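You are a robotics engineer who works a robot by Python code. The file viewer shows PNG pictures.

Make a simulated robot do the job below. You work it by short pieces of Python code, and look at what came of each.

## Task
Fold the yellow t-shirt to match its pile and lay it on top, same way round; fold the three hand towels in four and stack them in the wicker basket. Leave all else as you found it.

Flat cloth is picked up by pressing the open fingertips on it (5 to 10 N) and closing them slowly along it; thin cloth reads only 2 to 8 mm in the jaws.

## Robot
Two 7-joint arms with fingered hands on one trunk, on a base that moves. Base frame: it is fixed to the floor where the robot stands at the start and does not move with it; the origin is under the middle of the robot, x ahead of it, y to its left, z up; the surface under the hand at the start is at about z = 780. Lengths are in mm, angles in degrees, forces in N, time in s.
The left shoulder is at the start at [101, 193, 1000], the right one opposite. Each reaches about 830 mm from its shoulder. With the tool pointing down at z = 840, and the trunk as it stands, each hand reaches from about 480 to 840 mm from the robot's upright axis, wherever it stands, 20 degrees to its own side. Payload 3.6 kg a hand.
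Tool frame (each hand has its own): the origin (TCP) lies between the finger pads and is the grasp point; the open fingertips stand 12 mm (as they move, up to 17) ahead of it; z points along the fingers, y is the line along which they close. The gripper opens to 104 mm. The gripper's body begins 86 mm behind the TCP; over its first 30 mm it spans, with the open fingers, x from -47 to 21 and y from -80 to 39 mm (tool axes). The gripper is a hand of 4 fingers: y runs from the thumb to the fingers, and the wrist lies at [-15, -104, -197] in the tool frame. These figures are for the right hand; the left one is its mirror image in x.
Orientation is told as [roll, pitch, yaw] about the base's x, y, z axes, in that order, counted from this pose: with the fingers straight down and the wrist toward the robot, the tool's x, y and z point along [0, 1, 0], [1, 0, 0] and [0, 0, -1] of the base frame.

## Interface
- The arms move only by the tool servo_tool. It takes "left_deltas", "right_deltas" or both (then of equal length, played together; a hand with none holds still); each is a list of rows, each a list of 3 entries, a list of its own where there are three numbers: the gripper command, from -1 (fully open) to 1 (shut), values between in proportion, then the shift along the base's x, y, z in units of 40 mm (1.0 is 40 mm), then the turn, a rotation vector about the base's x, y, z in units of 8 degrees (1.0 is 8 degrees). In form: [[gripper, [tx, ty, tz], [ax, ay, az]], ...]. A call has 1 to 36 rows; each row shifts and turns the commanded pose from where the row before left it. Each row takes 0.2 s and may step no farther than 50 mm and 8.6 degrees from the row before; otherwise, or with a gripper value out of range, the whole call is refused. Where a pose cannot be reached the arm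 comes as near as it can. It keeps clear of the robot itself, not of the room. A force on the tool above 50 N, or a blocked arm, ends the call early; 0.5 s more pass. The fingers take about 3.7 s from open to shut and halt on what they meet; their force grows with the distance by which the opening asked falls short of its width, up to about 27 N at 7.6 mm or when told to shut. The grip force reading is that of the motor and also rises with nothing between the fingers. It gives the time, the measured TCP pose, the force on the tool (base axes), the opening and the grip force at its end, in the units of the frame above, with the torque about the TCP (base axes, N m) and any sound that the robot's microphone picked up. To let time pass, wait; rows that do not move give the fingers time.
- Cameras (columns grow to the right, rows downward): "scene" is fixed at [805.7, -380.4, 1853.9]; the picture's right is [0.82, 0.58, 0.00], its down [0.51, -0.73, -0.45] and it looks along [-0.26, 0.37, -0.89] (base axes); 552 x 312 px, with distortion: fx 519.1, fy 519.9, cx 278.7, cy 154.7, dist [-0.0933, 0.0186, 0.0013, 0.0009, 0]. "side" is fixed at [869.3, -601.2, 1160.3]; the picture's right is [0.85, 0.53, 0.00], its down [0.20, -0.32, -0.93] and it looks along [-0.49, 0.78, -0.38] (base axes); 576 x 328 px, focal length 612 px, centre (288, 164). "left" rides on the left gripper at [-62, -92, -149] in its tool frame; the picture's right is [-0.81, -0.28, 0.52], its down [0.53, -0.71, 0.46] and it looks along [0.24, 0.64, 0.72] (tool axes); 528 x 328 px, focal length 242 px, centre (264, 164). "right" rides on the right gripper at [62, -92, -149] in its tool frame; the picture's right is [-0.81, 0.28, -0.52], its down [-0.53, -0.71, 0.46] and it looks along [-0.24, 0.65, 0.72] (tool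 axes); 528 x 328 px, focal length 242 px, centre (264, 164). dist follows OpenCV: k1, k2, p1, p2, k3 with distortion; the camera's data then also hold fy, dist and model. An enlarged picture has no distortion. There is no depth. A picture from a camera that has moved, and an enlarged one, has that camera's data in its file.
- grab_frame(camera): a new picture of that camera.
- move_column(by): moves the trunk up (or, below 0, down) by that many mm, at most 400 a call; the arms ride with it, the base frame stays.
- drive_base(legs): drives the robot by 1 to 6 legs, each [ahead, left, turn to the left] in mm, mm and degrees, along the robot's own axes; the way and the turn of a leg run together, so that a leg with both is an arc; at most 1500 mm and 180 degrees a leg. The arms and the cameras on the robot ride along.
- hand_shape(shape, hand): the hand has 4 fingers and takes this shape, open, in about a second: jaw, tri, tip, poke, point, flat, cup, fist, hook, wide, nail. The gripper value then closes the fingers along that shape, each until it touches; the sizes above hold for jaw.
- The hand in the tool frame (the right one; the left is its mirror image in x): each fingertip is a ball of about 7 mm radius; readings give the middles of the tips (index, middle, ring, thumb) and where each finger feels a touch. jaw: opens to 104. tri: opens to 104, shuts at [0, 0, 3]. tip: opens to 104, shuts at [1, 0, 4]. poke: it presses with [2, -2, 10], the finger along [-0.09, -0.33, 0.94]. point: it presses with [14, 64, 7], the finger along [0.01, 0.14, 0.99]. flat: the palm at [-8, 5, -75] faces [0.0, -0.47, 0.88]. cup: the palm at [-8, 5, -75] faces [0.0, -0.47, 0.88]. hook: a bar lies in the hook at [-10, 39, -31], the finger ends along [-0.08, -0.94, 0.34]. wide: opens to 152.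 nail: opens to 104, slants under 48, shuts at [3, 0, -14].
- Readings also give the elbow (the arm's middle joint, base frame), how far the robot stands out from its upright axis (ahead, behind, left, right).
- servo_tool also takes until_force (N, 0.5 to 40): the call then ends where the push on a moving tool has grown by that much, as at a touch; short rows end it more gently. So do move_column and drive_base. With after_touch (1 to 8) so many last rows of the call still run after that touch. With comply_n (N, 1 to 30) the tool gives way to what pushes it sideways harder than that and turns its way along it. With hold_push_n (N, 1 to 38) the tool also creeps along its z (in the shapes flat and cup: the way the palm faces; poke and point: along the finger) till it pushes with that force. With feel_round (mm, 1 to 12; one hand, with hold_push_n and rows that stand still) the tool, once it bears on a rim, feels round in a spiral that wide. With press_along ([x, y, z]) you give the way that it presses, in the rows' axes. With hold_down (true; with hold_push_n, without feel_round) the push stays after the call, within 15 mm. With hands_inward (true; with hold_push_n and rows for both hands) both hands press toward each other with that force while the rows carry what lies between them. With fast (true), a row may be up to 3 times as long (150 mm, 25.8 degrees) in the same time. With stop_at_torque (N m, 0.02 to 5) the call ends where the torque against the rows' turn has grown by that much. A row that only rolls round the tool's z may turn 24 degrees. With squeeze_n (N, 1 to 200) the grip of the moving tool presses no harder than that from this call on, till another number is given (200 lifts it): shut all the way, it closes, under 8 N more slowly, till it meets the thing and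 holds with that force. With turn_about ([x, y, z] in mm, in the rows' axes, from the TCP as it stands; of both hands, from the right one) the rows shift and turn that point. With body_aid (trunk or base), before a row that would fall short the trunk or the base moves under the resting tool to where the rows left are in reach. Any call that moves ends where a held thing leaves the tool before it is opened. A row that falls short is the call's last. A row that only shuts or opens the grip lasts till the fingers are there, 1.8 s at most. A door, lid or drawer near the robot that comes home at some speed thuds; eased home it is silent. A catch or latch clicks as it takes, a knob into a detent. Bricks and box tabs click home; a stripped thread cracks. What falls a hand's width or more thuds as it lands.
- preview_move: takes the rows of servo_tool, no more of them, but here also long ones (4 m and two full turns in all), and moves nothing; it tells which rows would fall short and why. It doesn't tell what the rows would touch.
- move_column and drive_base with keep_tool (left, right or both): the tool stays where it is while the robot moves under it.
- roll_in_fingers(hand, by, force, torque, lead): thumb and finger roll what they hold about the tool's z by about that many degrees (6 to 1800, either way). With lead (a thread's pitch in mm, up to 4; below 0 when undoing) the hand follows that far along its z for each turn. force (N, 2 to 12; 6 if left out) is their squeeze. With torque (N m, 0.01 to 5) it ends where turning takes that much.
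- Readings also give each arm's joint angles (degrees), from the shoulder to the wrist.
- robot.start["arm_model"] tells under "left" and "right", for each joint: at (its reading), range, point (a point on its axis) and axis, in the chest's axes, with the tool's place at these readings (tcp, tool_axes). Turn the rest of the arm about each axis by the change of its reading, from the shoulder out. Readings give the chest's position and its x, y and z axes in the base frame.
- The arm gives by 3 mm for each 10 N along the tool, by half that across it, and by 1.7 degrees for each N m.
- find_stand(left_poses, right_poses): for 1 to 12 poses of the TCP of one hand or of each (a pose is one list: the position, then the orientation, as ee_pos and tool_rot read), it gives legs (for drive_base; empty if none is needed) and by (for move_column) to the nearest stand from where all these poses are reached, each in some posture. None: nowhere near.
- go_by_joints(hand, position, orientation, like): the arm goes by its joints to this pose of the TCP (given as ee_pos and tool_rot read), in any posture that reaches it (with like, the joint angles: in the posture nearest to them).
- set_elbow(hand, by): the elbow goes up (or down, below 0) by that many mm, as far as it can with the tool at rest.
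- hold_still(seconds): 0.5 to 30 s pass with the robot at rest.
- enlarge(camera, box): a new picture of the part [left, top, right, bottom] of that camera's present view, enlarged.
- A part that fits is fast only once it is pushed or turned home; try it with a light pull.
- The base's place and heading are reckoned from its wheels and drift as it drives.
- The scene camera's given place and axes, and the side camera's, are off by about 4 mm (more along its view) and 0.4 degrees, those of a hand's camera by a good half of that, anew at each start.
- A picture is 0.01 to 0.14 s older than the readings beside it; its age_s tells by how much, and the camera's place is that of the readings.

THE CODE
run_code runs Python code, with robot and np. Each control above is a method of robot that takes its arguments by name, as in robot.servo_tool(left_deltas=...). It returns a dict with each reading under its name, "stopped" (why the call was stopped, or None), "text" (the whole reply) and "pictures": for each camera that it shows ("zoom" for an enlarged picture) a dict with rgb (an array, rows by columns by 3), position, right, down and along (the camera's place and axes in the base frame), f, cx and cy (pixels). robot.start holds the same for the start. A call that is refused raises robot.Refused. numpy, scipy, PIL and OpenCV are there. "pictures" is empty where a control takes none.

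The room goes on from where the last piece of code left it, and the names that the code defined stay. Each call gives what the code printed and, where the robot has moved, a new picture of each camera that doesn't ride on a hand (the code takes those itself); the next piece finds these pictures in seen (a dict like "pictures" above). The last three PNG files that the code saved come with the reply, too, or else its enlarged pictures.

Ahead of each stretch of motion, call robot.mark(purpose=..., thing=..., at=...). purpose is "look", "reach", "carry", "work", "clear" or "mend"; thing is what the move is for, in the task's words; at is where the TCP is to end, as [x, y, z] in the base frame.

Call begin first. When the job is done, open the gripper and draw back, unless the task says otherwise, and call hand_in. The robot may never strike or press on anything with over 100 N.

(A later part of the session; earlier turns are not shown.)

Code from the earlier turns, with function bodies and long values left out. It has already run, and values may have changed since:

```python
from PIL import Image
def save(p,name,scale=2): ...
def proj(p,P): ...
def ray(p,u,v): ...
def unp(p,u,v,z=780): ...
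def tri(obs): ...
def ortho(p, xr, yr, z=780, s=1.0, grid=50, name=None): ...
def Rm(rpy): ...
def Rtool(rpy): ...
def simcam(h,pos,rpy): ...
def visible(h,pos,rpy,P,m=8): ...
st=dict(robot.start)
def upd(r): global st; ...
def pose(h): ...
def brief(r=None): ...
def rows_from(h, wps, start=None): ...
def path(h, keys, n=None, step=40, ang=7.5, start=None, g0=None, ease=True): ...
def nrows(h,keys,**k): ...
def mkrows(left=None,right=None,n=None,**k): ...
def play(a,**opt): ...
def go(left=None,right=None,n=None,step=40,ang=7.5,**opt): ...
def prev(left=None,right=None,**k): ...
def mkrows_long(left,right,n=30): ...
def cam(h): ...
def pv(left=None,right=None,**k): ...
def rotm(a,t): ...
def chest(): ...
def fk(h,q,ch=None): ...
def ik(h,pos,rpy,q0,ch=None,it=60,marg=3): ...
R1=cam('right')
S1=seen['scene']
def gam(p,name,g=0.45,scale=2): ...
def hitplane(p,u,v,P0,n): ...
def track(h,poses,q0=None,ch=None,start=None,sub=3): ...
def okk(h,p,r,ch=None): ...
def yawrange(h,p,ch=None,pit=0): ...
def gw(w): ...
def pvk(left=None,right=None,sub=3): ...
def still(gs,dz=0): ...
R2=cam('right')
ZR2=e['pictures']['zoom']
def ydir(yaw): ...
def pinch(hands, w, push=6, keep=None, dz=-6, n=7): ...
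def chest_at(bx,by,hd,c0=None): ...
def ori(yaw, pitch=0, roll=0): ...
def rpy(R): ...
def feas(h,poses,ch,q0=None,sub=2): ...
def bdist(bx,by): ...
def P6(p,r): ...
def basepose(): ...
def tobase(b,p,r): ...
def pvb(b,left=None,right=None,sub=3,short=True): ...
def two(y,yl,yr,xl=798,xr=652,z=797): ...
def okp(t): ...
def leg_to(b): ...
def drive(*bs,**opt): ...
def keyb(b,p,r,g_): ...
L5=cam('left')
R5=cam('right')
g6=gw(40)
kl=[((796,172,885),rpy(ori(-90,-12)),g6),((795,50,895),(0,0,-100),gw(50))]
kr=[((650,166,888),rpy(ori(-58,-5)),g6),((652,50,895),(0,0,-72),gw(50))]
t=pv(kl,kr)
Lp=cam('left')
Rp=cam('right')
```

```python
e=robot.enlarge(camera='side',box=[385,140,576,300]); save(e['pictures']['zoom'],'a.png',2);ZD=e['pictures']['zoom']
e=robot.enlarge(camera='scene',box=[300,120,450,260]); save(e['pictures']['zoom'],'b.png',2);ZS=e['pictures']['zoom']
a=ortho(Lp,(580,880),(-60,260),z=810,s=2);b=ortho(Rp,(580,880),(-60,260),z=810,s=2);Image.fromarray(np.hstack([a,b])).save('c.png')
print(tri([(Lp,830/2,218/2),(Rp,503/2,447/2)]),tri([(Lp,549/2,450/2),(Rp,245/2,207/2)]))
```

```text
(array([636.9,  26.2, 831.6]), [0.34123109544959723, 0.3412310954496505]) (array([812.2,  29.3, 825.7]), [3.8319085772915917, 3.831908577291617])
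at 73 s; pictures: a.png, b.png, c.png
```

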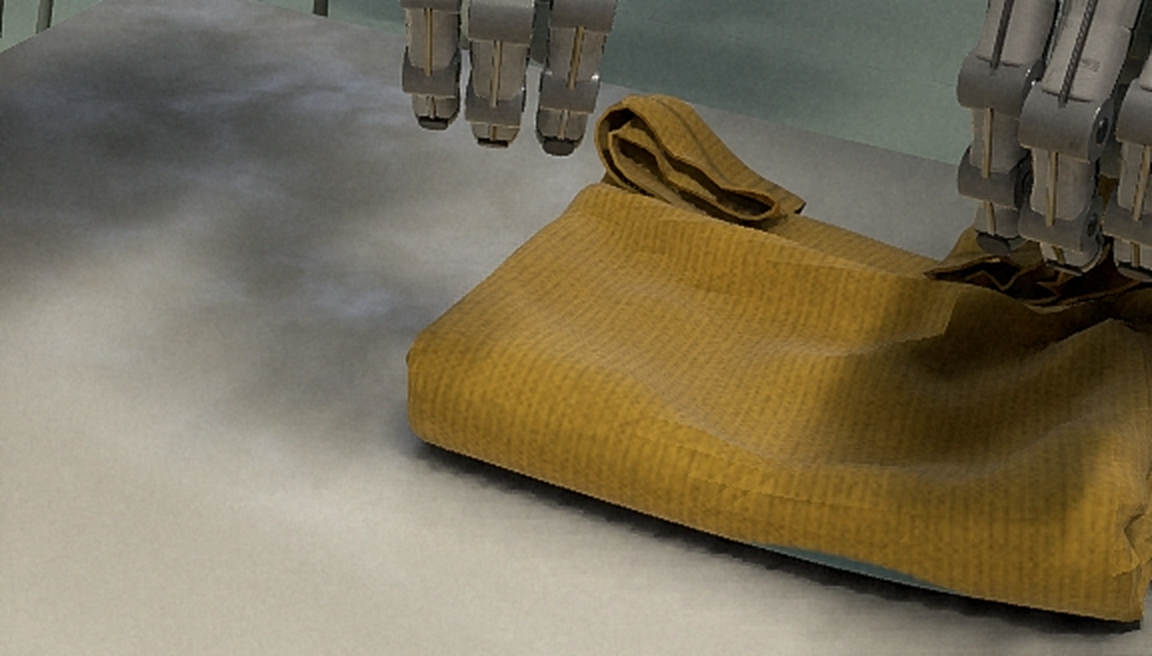

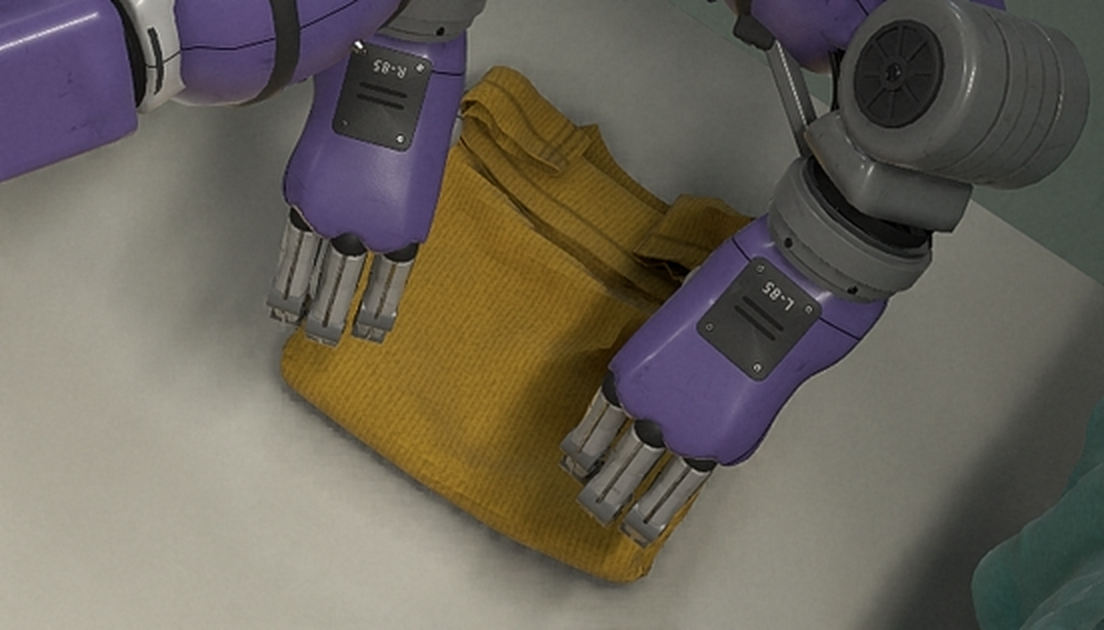

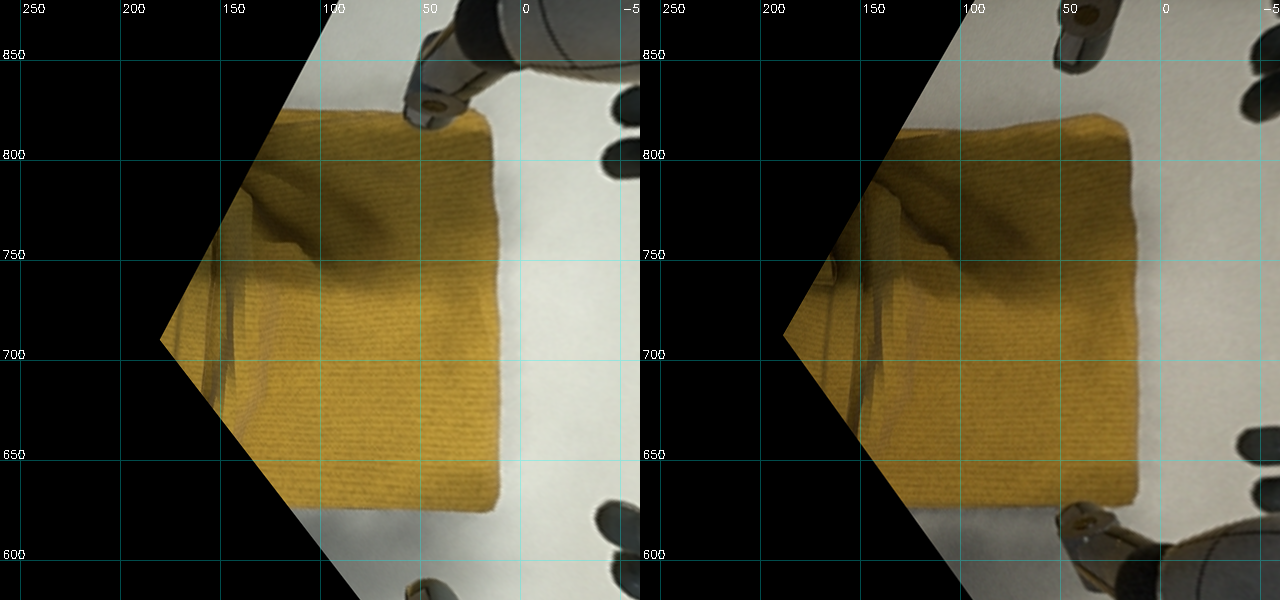

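```python
kl=[((797,24,840),(0,0,-100)),((800,43,803),(0,0,-100)),((795,70,900),ori(-98,-5)),((790,110,1055),ori(-95,-20))]
kr=[((652,24,840),(0,0,-72)),((646,42,803),(0,0,-72)),((641,70,900),ori(-70,-5)),((636,110,1055),ori(-67,-20))]
print('pick',pvb(None,kl,kr))
for b in((-40,-260,-15),(-40,-260,-5),(-80,-260,-10),(0,-260,-10),(-80,-260,-20)):
  for yl,yr in((-10,18),(-18,8)):
    kl=[((595,-517,1070),ori(yl,-25)),((470,-517,950),ori(yl,-18)),((340,-517,830),ori(yl,-10))]
    kr=[((595,-671,1070),ori(yr,-25)),((470,-671,950),ori(yr,-18)),((340,-671,830),ori(yr,-10))]
    print(b,yl,yr,pvb(b,kl,kr))
```

```text
pick right hand would fall short: row 11, 12 (row 11: the arm would meet the robot's body; short by 45.0 mm and 5.0 degrees)
(-40, -260, -15) -10 18 right hand would fall short: row 3, 4, 5, 6, 7, 8, 9 (row 3: joint 7 at its end (1 is at the shoulder); short by 30.0 mm and 9.0 degrees)
(-40, -260, -15) -18 8 right hand would fall short: row 3 (row 3: joint 7 at its end (1 is at the shoulder); short by 5.0 mm and 1.0 degrees)
(-40, -260, -5) -10 18 right hand would fall short: row 3, 4, 5, 6, 7, 8, 9 (row 3: joint 7 at its end (1 is at the shoulder); short by 33.0 mm and 7.0 degrees)
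(-40, -260, -5) -18 8 right hand would fall short: row 4 (row 4: joint 7 at its end (1 is at the shoulder); short by 56.0 mm and 3.0 degrees)
(-80, -260, -10) -10 18 right hand would fall short: row 3, 4, 5, 6, 7, 8, 9 (row 3: joint 7 at its end (1 is at the shoulder); short by 40.0 mm and 10.0 degrees)
(-80, -260, -10) -18 8 right hand would fall short: row 3, 4 (row 3: joint 7 at its end (1 is at the shoulder); short by 13.0 mm and 3.0 degrees)
(0, -260, -10) -10 18 right hand would fall short: row 3, 4, 5, 6, 7, 8, 9 (row 3: joint 7 at its end (1 is at the shoulder); short by 25.0 mm and 6.0 degrees)
(0, -260, -10) -18 8 every row is in reach
(-80, -260, -20) -10 18 right hand would fall short: row 3, 4, 5, 6, 7, 8, 9 (row 3: joint 7 at its end (1 is at the shoulder); short by 41.0 mm and 12.0 degrees)
(-80, -260, -20) -18 8 right hand would fall short: row 3, 4 (row 3: joint 7 at its end (1 is at the shoulder); short by 17.0 mm and 5.0 degrees)
at 73 s; pictures: scene, side
```

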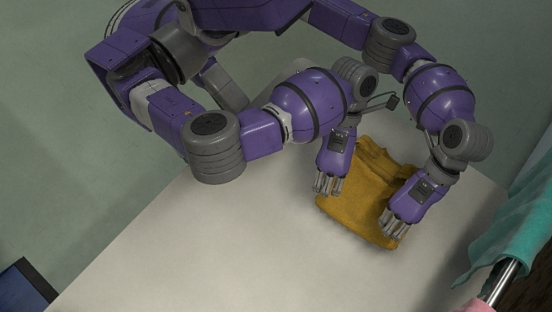

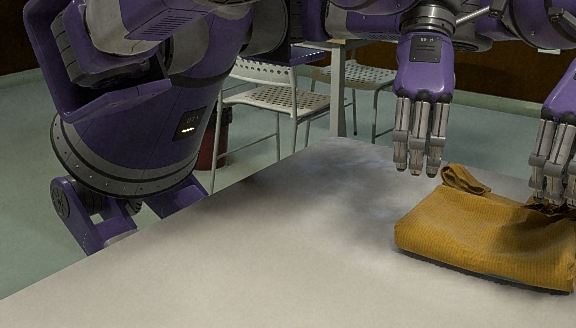

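```python
L6,R6=Lp,Rp
print('far-right rim',tri([(R1,598/2,165/2),(R5,715/2,17/2),(L5,322/2,38/2)]))
print('front-left bottom',tri([(R1,277/2,158/2),(L5,606/2,98/2),(L6,458/2,75/2),(R6,680/2,162/2)]))
print('front-right rim',tri([(R5,838/2,185/2),(R6,797/2,88/2),(R1,560/2,292/2)]))
print('front-left rim',tri([(R1,301/2,88/2),(L5,575/2,0/2),(R6,705/2,125/2)]))
print('far-left rim',unp(L6,242/2,165/2,880),unp(R1,301/2,88/2,880),unp(R1,598/2,165/2,880),unp(R5,838/2,185/2,880))
def pair(c,phi,pit,hs=77,sl=-14,sr=12,g_=1,rl=0):
    n=np.array([-np.sin(np.radians(phi)),np.cos(np.radians(phi)),0]);c=np.array(c,float)
    return (c+hs*n,rpy(ori(phi+sl,pit,-rl)),g_),(c-hs*n,rpy(ori(phi+sr,pit,rl)),g_)
def pairs(lst,**k):
    P=[pair(*w[:3],**{**k,**(w[3] if len(w)>3 else {})}) for w in lst];return [p[0] for p in P],[p[1] for p in P]
W=[((724,24,840),-90,0),((723,42,803),-90,0),((720,40,880),-88,-5),((715,10,970),-72,-12),((720,-40,1060),-42,-22),((725,-170,1085),1,-25,dict(sl=-22,sr=3))]
print(pvb(None,*pairs(W)))
for b in((0,-260,-10),(-30,-260,-10),(-30,-260,-3)):
    print(b,pvb(b,*pairs([((560,-594,1085),0,-25),((590,-594,1060),0,-25),((470,-594,950),0,-20),((340,-594,830),0,-15)],sl=-22,sr=3)))
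```

```text
far-right rim (array([ 918.4, -872.8,  878.6]), [2.5024647512534477, 6.370244268075592, 6.390441462685462])
front-left bottom (array([ 682. , -487.1,  790.6]), [0.5864571386736187, 1.3732125728792721, 2.7071768212783254, 3.4035986498653488])
front-right rim (array([ 639.4, -772.3,  881.1]), [4.490889794095533, 1.2219341740186849, 4.982357172332578])
front-left rim (array([ 684.1, -470.6,  864. ]), [6.5776023904886305, 17.515286753375904, 20.137880560799193])
far-left rim [ 959.8 -525.9  880. ] [ 674.6 -471.1  880. ] [ 910.  -867.9  880. ] [ 642.  -791.2  880. ]
every row is in reach
(0, -260, -10) every row is in reach
(-30, -260, -10) every row is in reach
(-30, -260, -3) every row is in reach
at 73 s; pictures: scene, side
```

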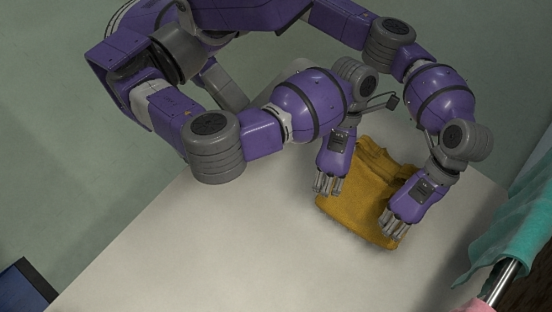

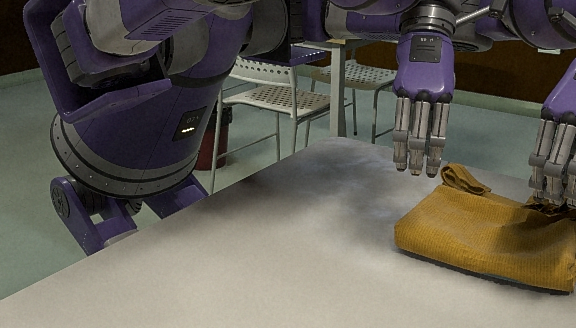

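```python
g7=gw(42)
robot.mark(purpose='reach',thing='folded yellow t-shirt',at=[796,24,803])
kl=[((796,24,860),(0,0,-103),g7),((796,24,818),(0,0,-103),g7)];kr=[((652,24,860),(0,0,-77),g7),((652,24,818),(0,0,-77),g7)]
t=pv(kl,kr);print(t)
if okp(t):
    go(left=kl,right=kr,step=22)
    rows=still([g7]*1,-6)+still([g7]*6)
    play({'left_deltas':rows,'right_deltas':rows},hold_push_n=7);brief()
    Lp=cam('left');Rp=cam('right');save(Lp,'a.png');save(Rp,'b.png')
```

```text
every row is in reach
t 74.6 stopped None
  left [796.4, 23.6, 817.6] [0.2, 0.2, -102.8] F [-0.1, -0.2, 0.4] w 41.2 gf 0.1 el [597.0, 286.0, 984.0] q [123.4, 6.7, -71.4, 40.2, 105.6, -80.5, -62.9]
  right [652.9, 24.1, 817.9] [0.1, 0.1, -76.8] F [-0.2, -0.6, 0.1] w 40.4 gf 0.0 el [515.0, -139.0, 1090.0] q [146.7, 12.2, -108.1, 101.3, -91.3, 106.2, -28.0]
t 76.5 stopped None
  left [796.0, 23.8, 798.9] [0.3, 0.4, -102.8] F [0.3, -0.3, 4.8] w 41.9 gf 0.2 el [597.0, 287.0, 973.0] q [121.5, 6.7, -71.4, 40.5, 104.5, -79.1, -63.7]
  right [652.3, 24.0, 798.1] [0.2, 0.2, -76.9] F [-0.2, -0.5, 4.9] w 41.8 gf 0.1 el [519.0, -139.0, 1079.0] q [144.6, 12.0, -109.3, 101.6, -93.2, 104.7, -26.8]
at 77 s; pictures: scene, side, a.png, b.png
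```

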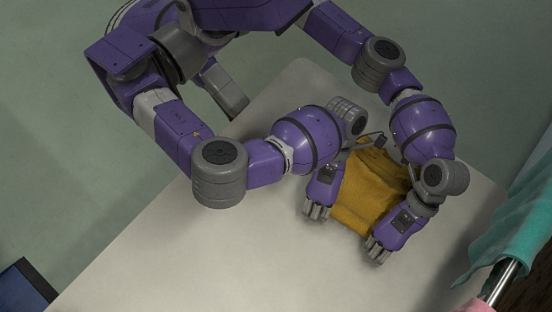

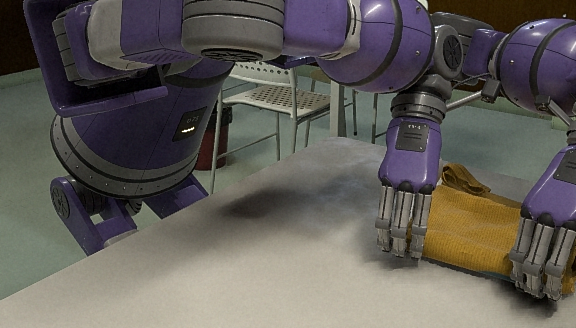

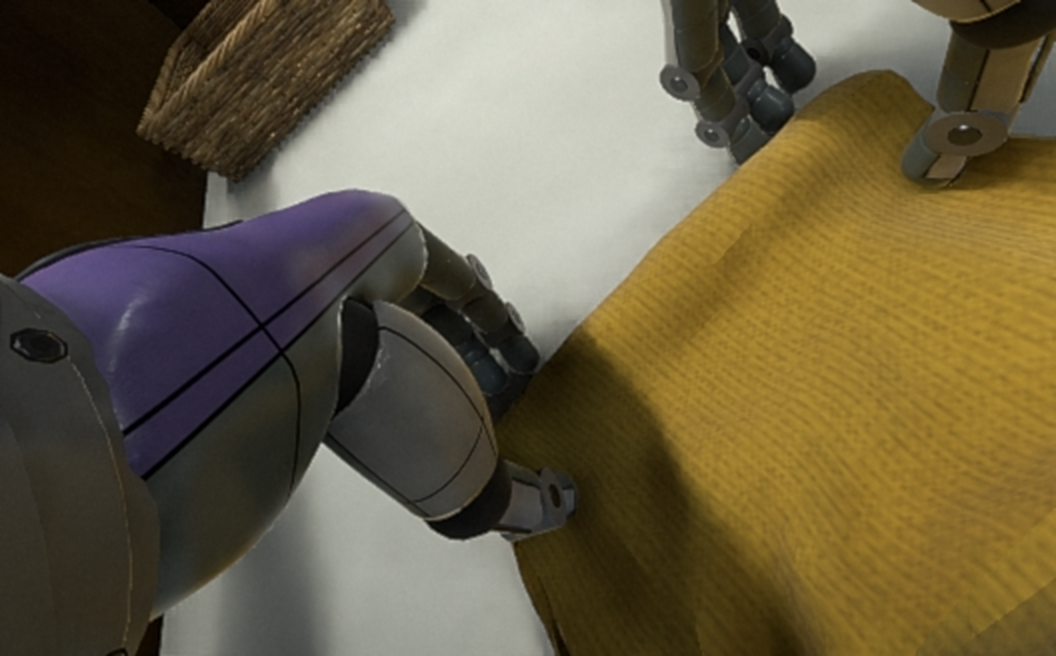

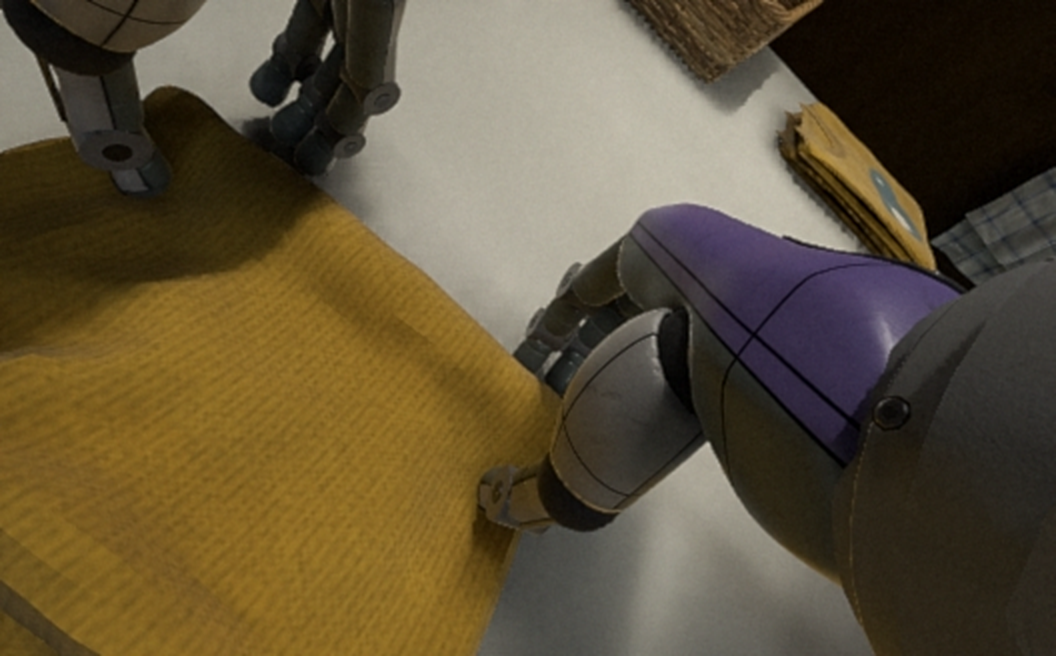

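```python
def close_rows(h,w,k,n=8,wend=4):
    d=Rtool(pose(h)[1])[:,1].copy();d[2]=0;sh=d*k*(w-wend)/2/n/40
    return [[float(x),[float(v) for v in sh],[0,0,0]] for x in np.linspace(gw(w),gw(wend),n+1)[1:]]+still([1,1,1])
play({h+'_deltas':close_rows(h,42,-0.8) for h in('left','right')},hold_push_n=6);brief()
print(st['left_fingertips'],st['right_fingertips'])
Lp=cam('left');Rp=cam('right');save(Lp,'a.png');save(Rp,'b.png')
```

```text
t 80.3 stopped None
  left [798.8, 38.2, 799.5] [0.3, 0.1, -102.8] F [-1.8, -0.7, 6.3] w 0.0 gf 27.1 el [598.0, 298.0, 971.0] q [121.0, 8.9, -70.6, 42.0, 104.6, -79.8, -64.2]
  right [649.8, 39.2, 797.5] [0.3, 0.0, -76.9] F [1.1, -1.1, 5.9] w 6.6 gf 26.7 el [523.0, -126.0, 1077.0] q [144.1, 9.5, -108.7, 100.4, -92.5, 105.4, -25.4]
[[-7.1, 4.8, 5.4], [13.2, 5.1, 5.7], [28.3, 1.1, 0.1], [0.0, -12.5, 2.3]] [[11.0, 10.1, 3.8], [-10.7, 13.9, 4.8], [-27.1, 5.1, 0.0], [1.6, -4.3, 0.8]]
at 80 s; pictures: scene, side, a.png, b.png
```

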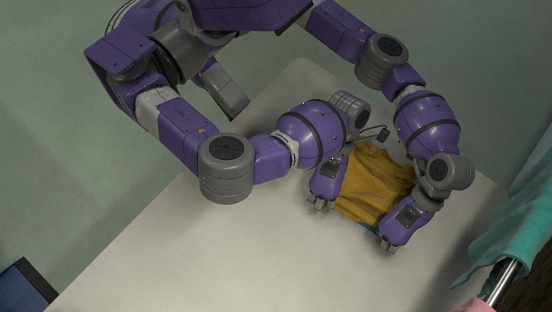

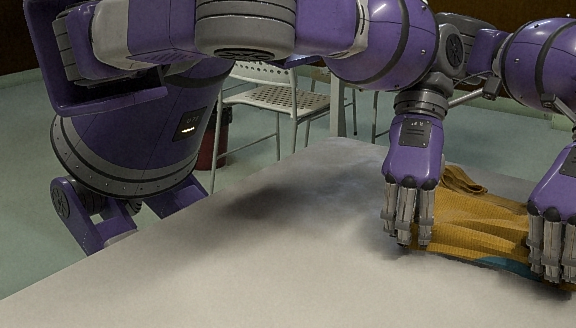

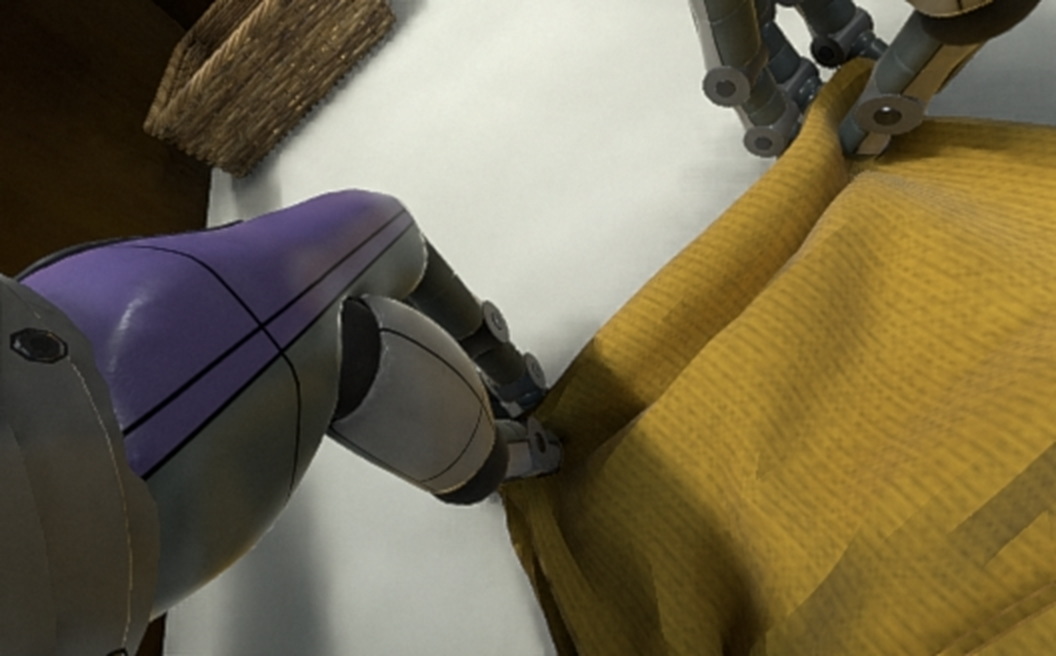

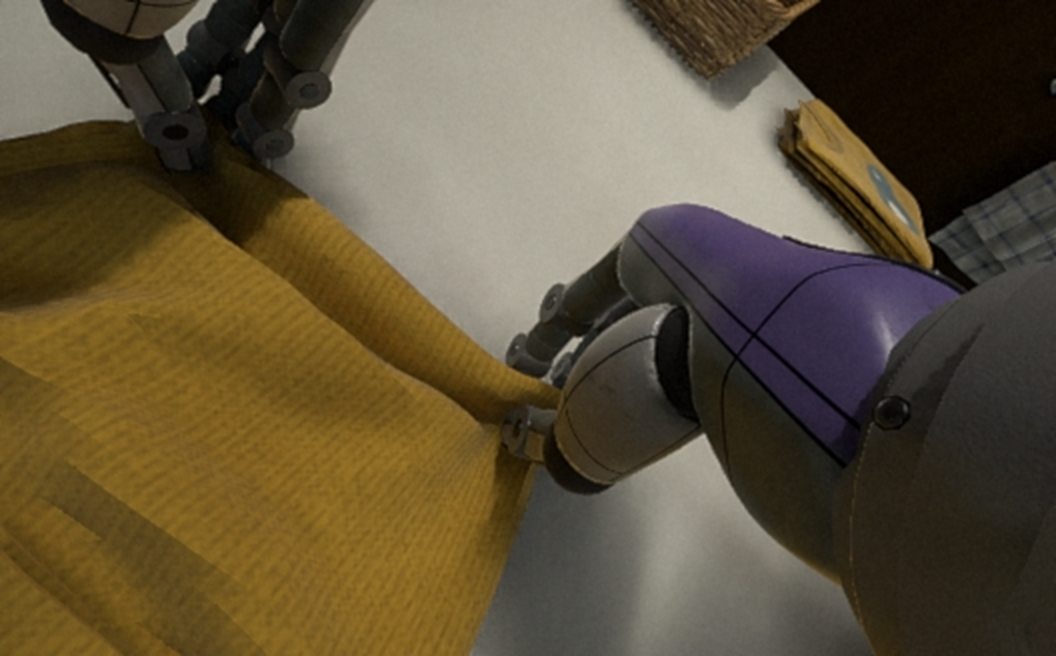

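```python
robot.mark(purpose='carry',thing='folded yellow t-shirt',at=[340,-517,830])
kl,kr=pairs([((724,39,825),-90,0),((722,40,870),-89,-4)],hs=74.5,sl=-13,sr=13)
go(left=kl,right=kr,step=14)
print(st['left_fingertips'],st['right_fingertips'])
Lp=cam('left');Rp=cam('right');save(Lp,'a.png');save(Rp,'b.png')
```

```text
t 82.2 stopped None
  left [797.0, 42.6, 866.5] [0.0, -4.0, -102.0] F [-1.4, -0.4, 0.0] w 0.0 gf 26.8 el [600.0, 311.0, 996.0] q [125.3, 11.0, -66.2, 44.1, 107.1, -83.9, -60.5]
  right [647.8, 38.9, 867.3] [-0.4, -3.9, -76.1] F [1.6, -0.2, -0.7] w 3.5 gf 26.8 el [507.0, -113.0, 1128.0] q [154.1, 7.6, -107.9, 99.0, -85.0, 109.5, -29.8]
[[-6.3, 2.6, 4.2], [13.0, 2.5, 6.1], [28.3, 1.1, 0.1], [0.0, -12.5, 2.3]] [[7.8, 10.8, 5.4], [-11.0, 11.4, 4.1], [-27.9, 2.5, 0.6], [0.8, -5.2, 0.7]]
at 83 s; pictures: scene, side, a.png, b.png
```

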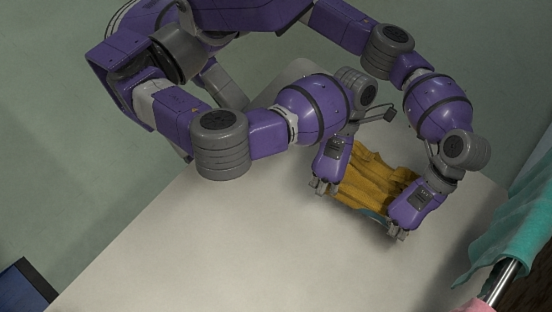

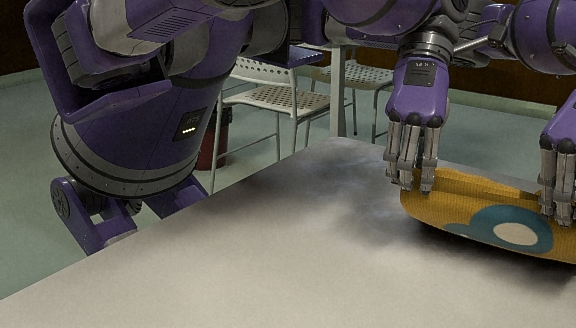

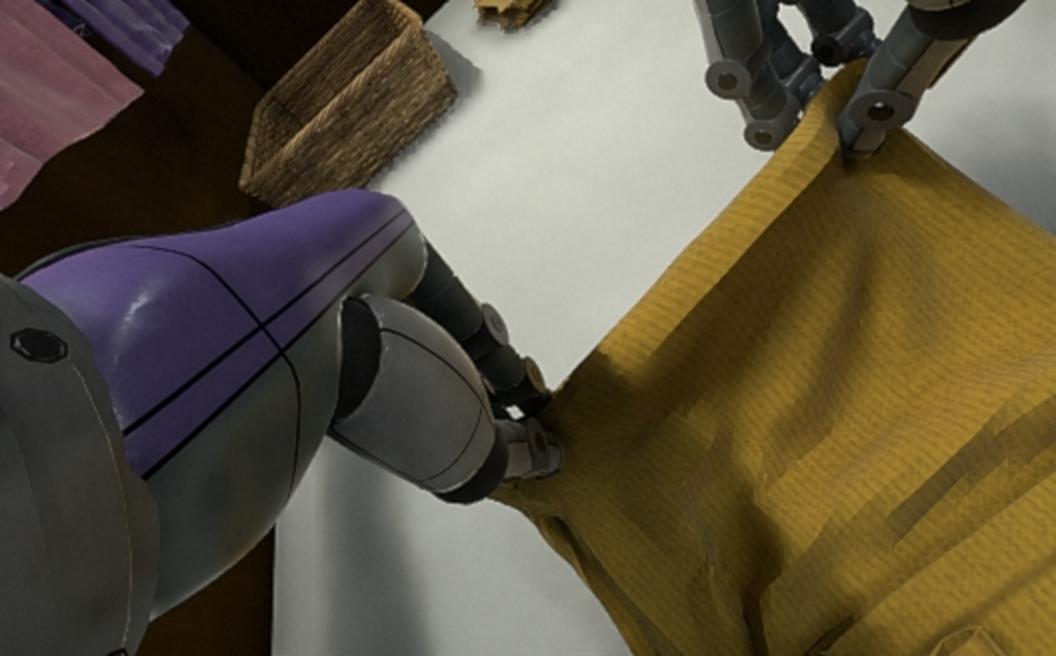

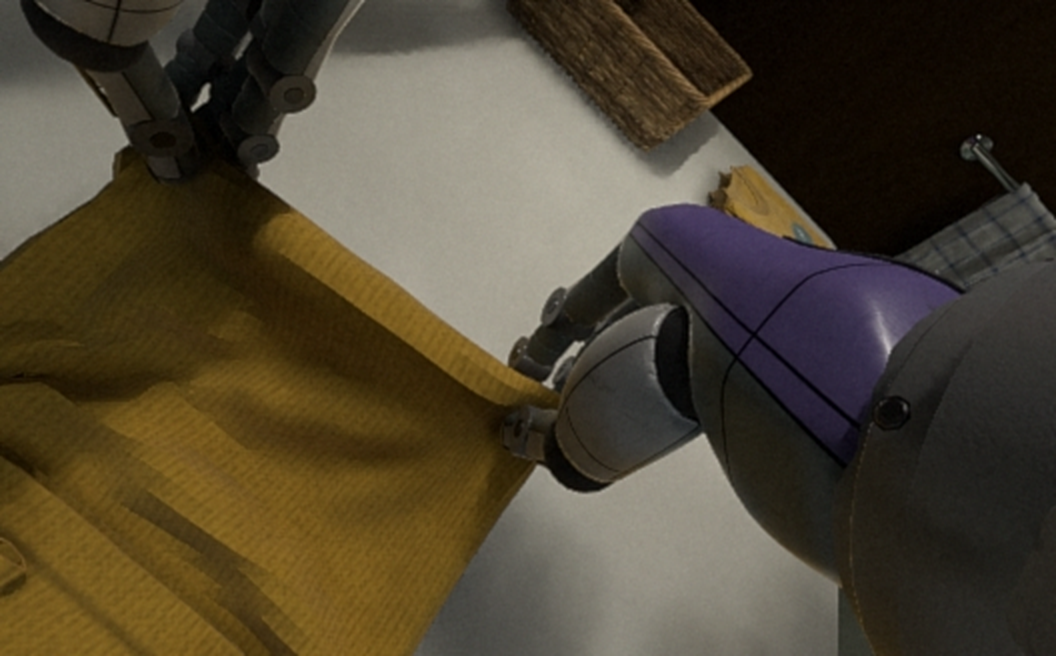

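```python
kl,kr=pairs([((720,35,915),-84,-8),((715,10,975),-72,-12),((718,-40,1050),-45,-20),((715,-160,1085),-2,-25,dict(sl=-22,sr=3))],hs=72.5,sl=-13,sr=13)
t=pv(kl,kr);print(t)
if okp(t):
    go(left=kl,right=kr,step=20,ang=5)
    print(st['left_fingertips'],st['right_fingertips'])
    Lp=cam('left');Rp=cam('right');save(Lp,'a.png');save(Rp,'b.png')
```

```text
every row is in reach
t 87.2 stopped None
  left [717.9, -88.5, 1084.7] [-0.2, -25.4, -24.1] F [0.2, -1.1, -1.4] w 0.0 gf 27.1 el [561.0, 279.0, 1143.0] q [154.6, 4.5, -80.3, 85.9, 57.7, -79.6, 70.1]
  right [712.2, -232.8, 1084.9] [-0.2, -25.1, 1.2] F [-0.2, 0.1, -0.5] w 2.8 gf 26.6 el [318.0, -350.0, 1054.0] q [146.9, 67.4, -71.4, 101.5, -102.4, 67.6, -152.9]
[[-6.3, 2.6, 4.2], [12.9, 4.4, 6.3], [27.5, 1.2, 1.6], [3.1, -13.6, 2.8]] [[7.9, 11.1, 4.3], [-11.9, 10.2, 4.1], [-27.9, 2.5, 0.6], [1.5, -4.5, 0.4]]
at 88 s; pictures: scene, side, a.png, b.png
```

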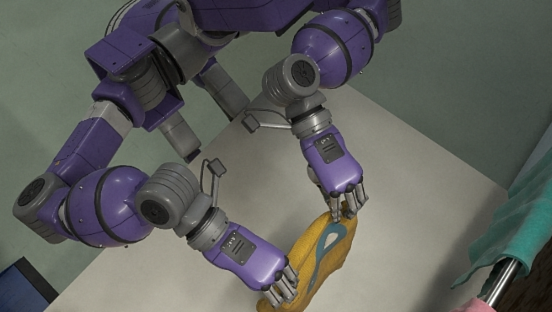

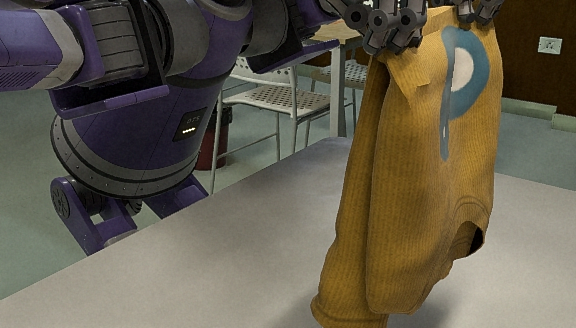

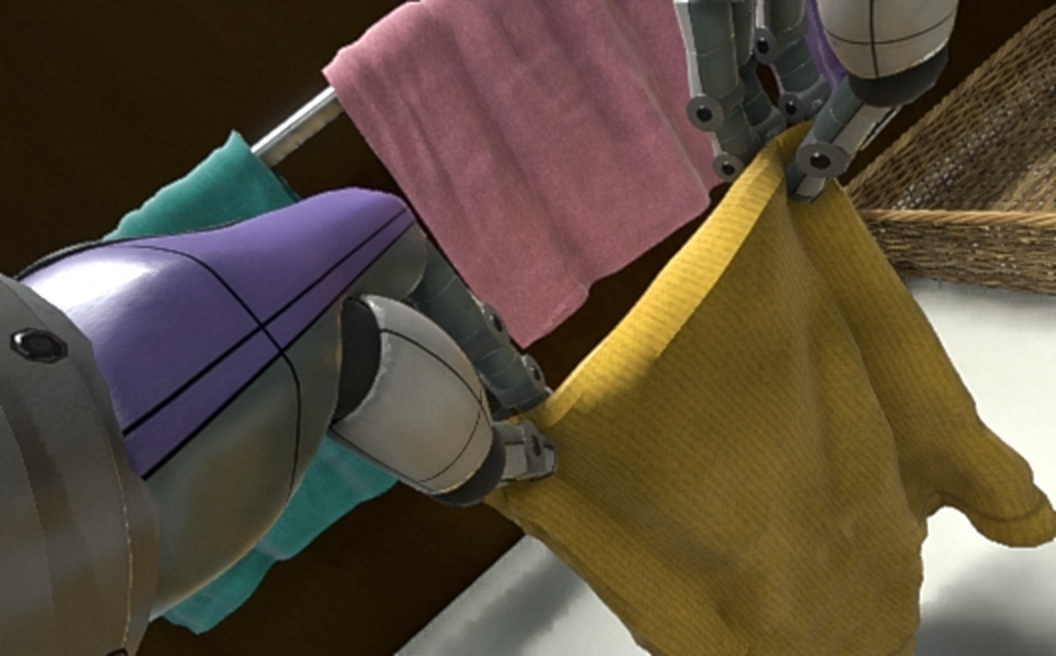

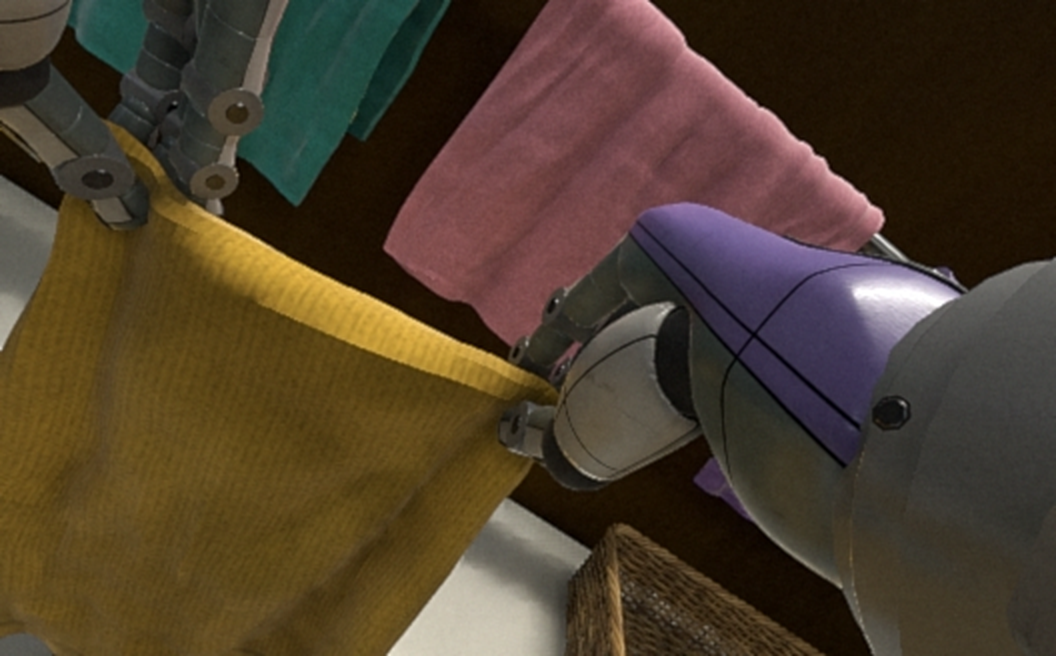

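```python
L7,R7=Lp,Rp
e=robot.enlarge(camera='side',box=[280,0,530,328]); ZD=e['pictures']['zoom']; save(ZD,'a.png',2)
e=robot.enlarge(camera='left',box=[330,160,528,328]); ZL=e['pictures']['zoom']; save(ZL,'b.png',2)
e=robot.enlarge(camera='scene',box=[220,180,400,312]); ZS=e['pictures']['zoom']; save(ZS,'c.png',2)
```

```text
at 89 s; pictures: a.png, b.png, c.png
```

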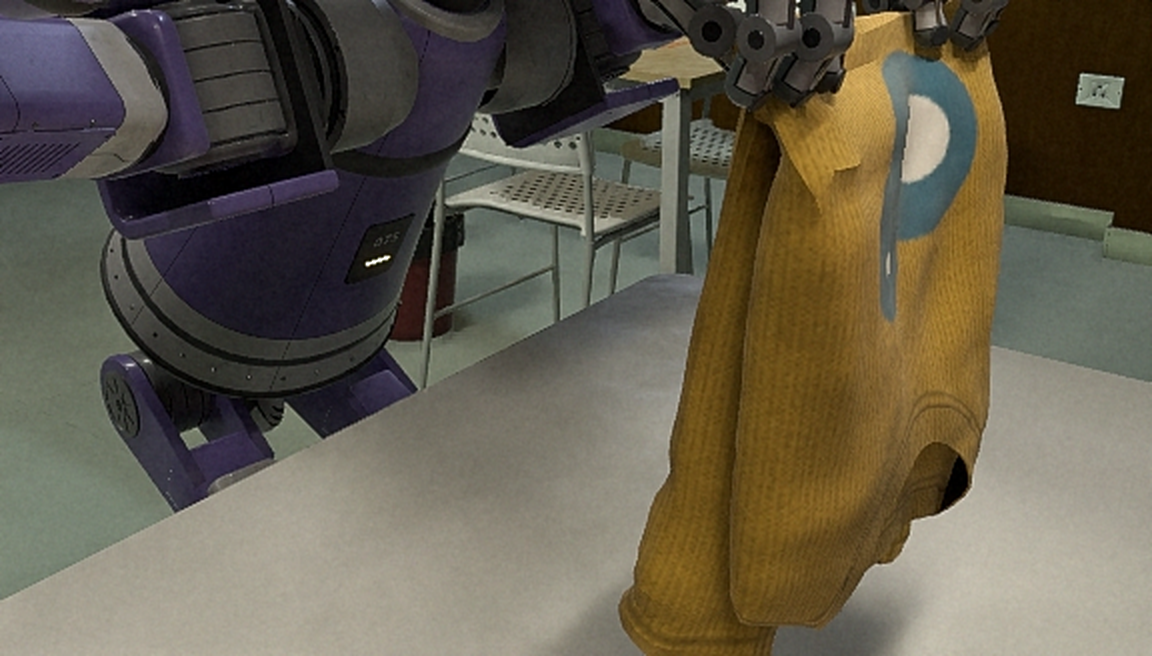

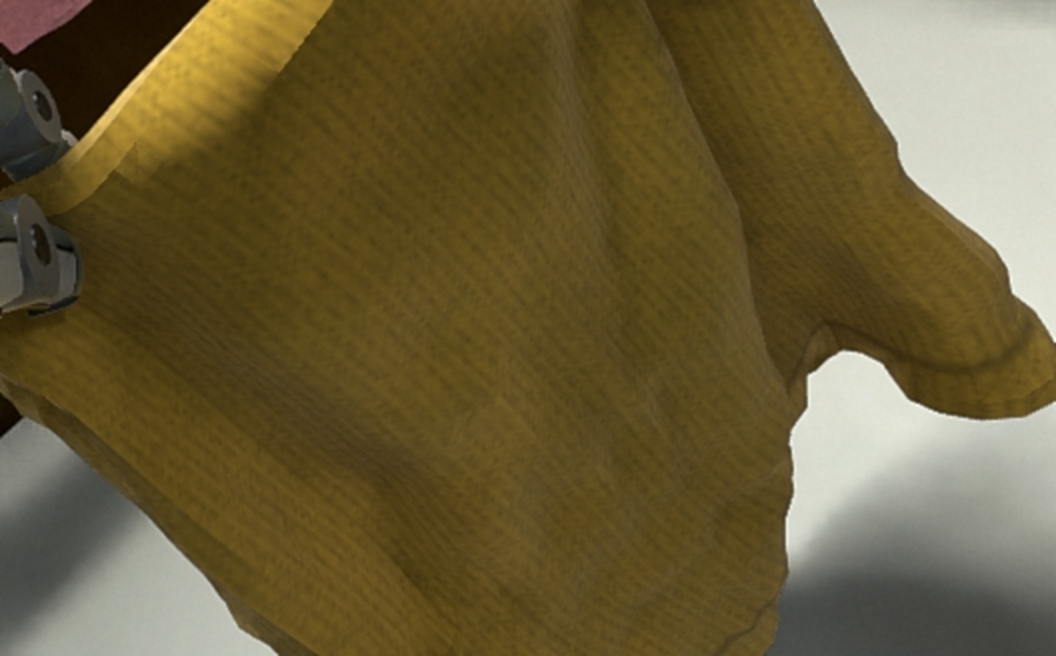

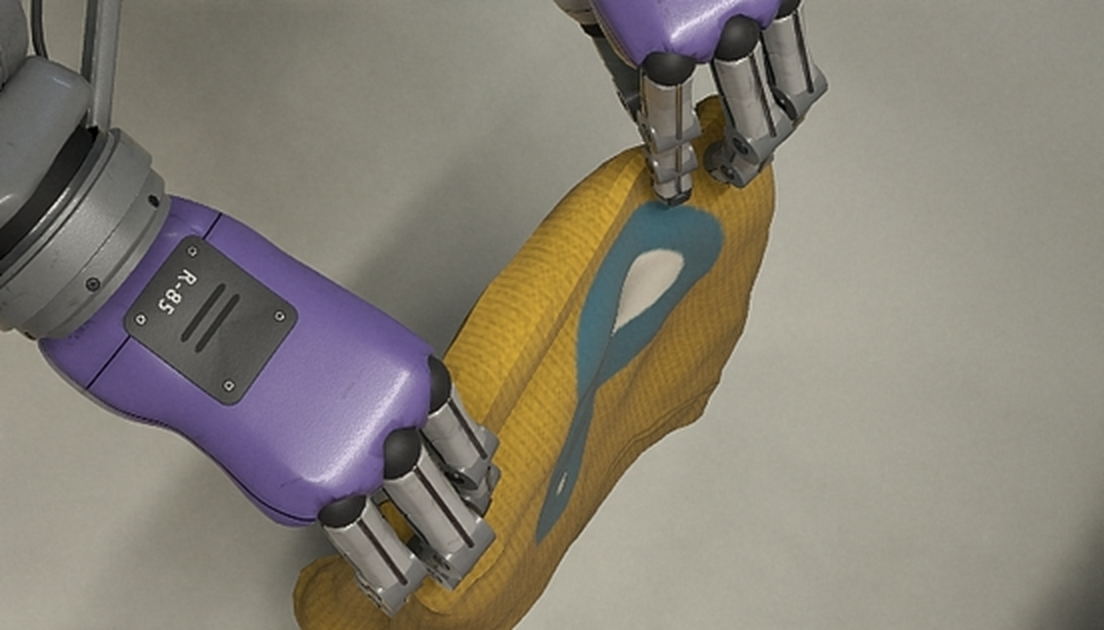

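```python
print('bulge',tri([(ZD,620/2,610/2),(ZS,294/2,600/2)]), tri([(ZL,1055/2,385/2),(ZD,680/2,655/2)]), tri([(ZL,990/2,418/2),(ZD,625/2,625/2)]),tri([(ZL,1000/2,410/2),(ZS,300/2,580/2)]))
for nm,u,v in(('collar tip R',822,626),('shoulder R',738,620),('collar L',940,512),('?',890,562)):
    print(nm,[hitplane(ZD,u/2,v/2,(x,0,0),(1,0,0)) for x in(715,735)])
for u,v in((620,610),(660,650),(770,650),(690,350),(665,490)):
    print([hitplane(ZD,u/2,v/2,(0,y,0),(0,1,0)) for y in(-240,-270,-300)])
print('pink',tri([(L7,525/2,348/2),(R7,385/2,247/2)]),tri([(L7,325/2,72/2),(R2,487/2,171/2)]))
print('teal BR',tri([(R7,298/2,205/2),(S1,451,288)]),'teal back BR',tri([(R7,362/2,140/2),(ZR2,480/2,412/2)]))
```

```text
bulge (array([ 667.6, -254.5,  877.8]), [2.2838117736155064, 2.283811773615296]) (array([ 679.7, -246.7,  856. ]), [12.033824838747805, 12.033824838747828]) (array([ 668.6, -236.4,  860. ]), [5.435474808695472, 5.435474808695375]) (array([ 666.4, -241.1,  861.7]), [7.50751957801784, 7.507519578017955])
collar tip R [array([ 715. , -146.9,  822.5]), array([ 735. , -205.8,  866.3])]
shoulder R [array([ 715. , -243.1,  884.1]), array([ 735. , -289.5,  919.9])]
collar L [array([715. ,  45.5, 785.6]), array([735. , -38.3, 834.2])]
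? [array([715. , -47.9, 802.3]), array([ 735. , -119.6,  848.7])]
[array([ 662. , -240. ,  866.7]), array([ 679.2, -270. ,  891.1]), array([ 696.4, -300. ,  915.5])]
[array([ 680.8, -240. ,  854.6]), array([ 696.4, -270. ,  880. ]), array([ 712.1, -300. ,  905.4])]
[array([ 727.4, -240. ,  873.4]), array([ 739.1, -270. ,  897.2]), array([ 750.9, -300. ,  921.1])]
[array([ 689. , -240. ,  987.6]), array([ 704., -270., 1002.]), array([ 719. , -300. , 1016.3])]
[array([ 680.7, -240. ,  928. ]), array([ 696.4, -270. ,  947.3]), array([ 712.1, -300. ,  966.6])]
pink (array([ 956.3, -132.6, 1001.4]), [0.4424101592182924, 0.4424101592180074]) (array([ 933.9, -147.9, 1256.9]), [3.8221158061289695, 3.8221158061292155])
teal BR (array([ 929.6,  -64.2, 1002.5]), [1.0102600934743935, 1.0102600934744823]) teal back BR (array([ 961. ,  -76.3, 1064. ]), [0.5467474396154988, 0.5467474396153824])
at 89 s; pictures: none, as the robot has not moved
```

```python
E=(-35,-268,-8)
LAY=[((605,-594,1055),0,-25),((550,-594,1040),0,-25),((445,-594,935),0,-22),((343,-594,832),0,-18)]
t=pvb(E,*pairs(LAY,hs=72.5,sl=-22,sr=3));print(t)
if okp(t):
    robot.mark(purpose='carry',thing='folded yellow t-shirt',at=[343,-521,832])
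    r=drive((-25,-30,-8),E)
    print(st['left_fingertips'],st['right_fingertips'])
    Lp=cam('left');Rp=cam('right');save(Lp,'a.png');save(Rp,'b.png')
```

```text
every row is in reach
t 94.3 stopped None
  left [533.6, -492.7, 1084.4] [-0.1, -25.4, -22.8] F [0.0, -1.0, -1.5] w 0.0 gf 27.3 el [368.0, -129.0, 1143.0] q [154.5, 4.6, -80.3, 85.9, 57.7, -79.6, 70.0]
  right [531.0, -637.4, 1085.5] [-0.2, -25.2, 2.3] F [-0.2, 0.4, -0.7] w 2.8 gf 27.0 el [140.0, -764.0, 1055.0] q [146.9, 67.4, -71.4, 101.5, -102.6, 67.8, -152.7]
base [-33.3, -267.4, -7.5] [52.2, -278.2, 1010.9]
[[-7.3, 3.1, 4.4], [13.8, 3.4, 7.0], [27.5, 1.2, 1.6], [3.1, -13.6, 2.8]] [[7.9, 11.1, 4.3], [-11.9, 10.2, 4.1], [-27.9, 2.5, 0.6], [1.5, -4.5, 0.4]]
at 95 s; pictures: scene, side, a.png, b.png
```

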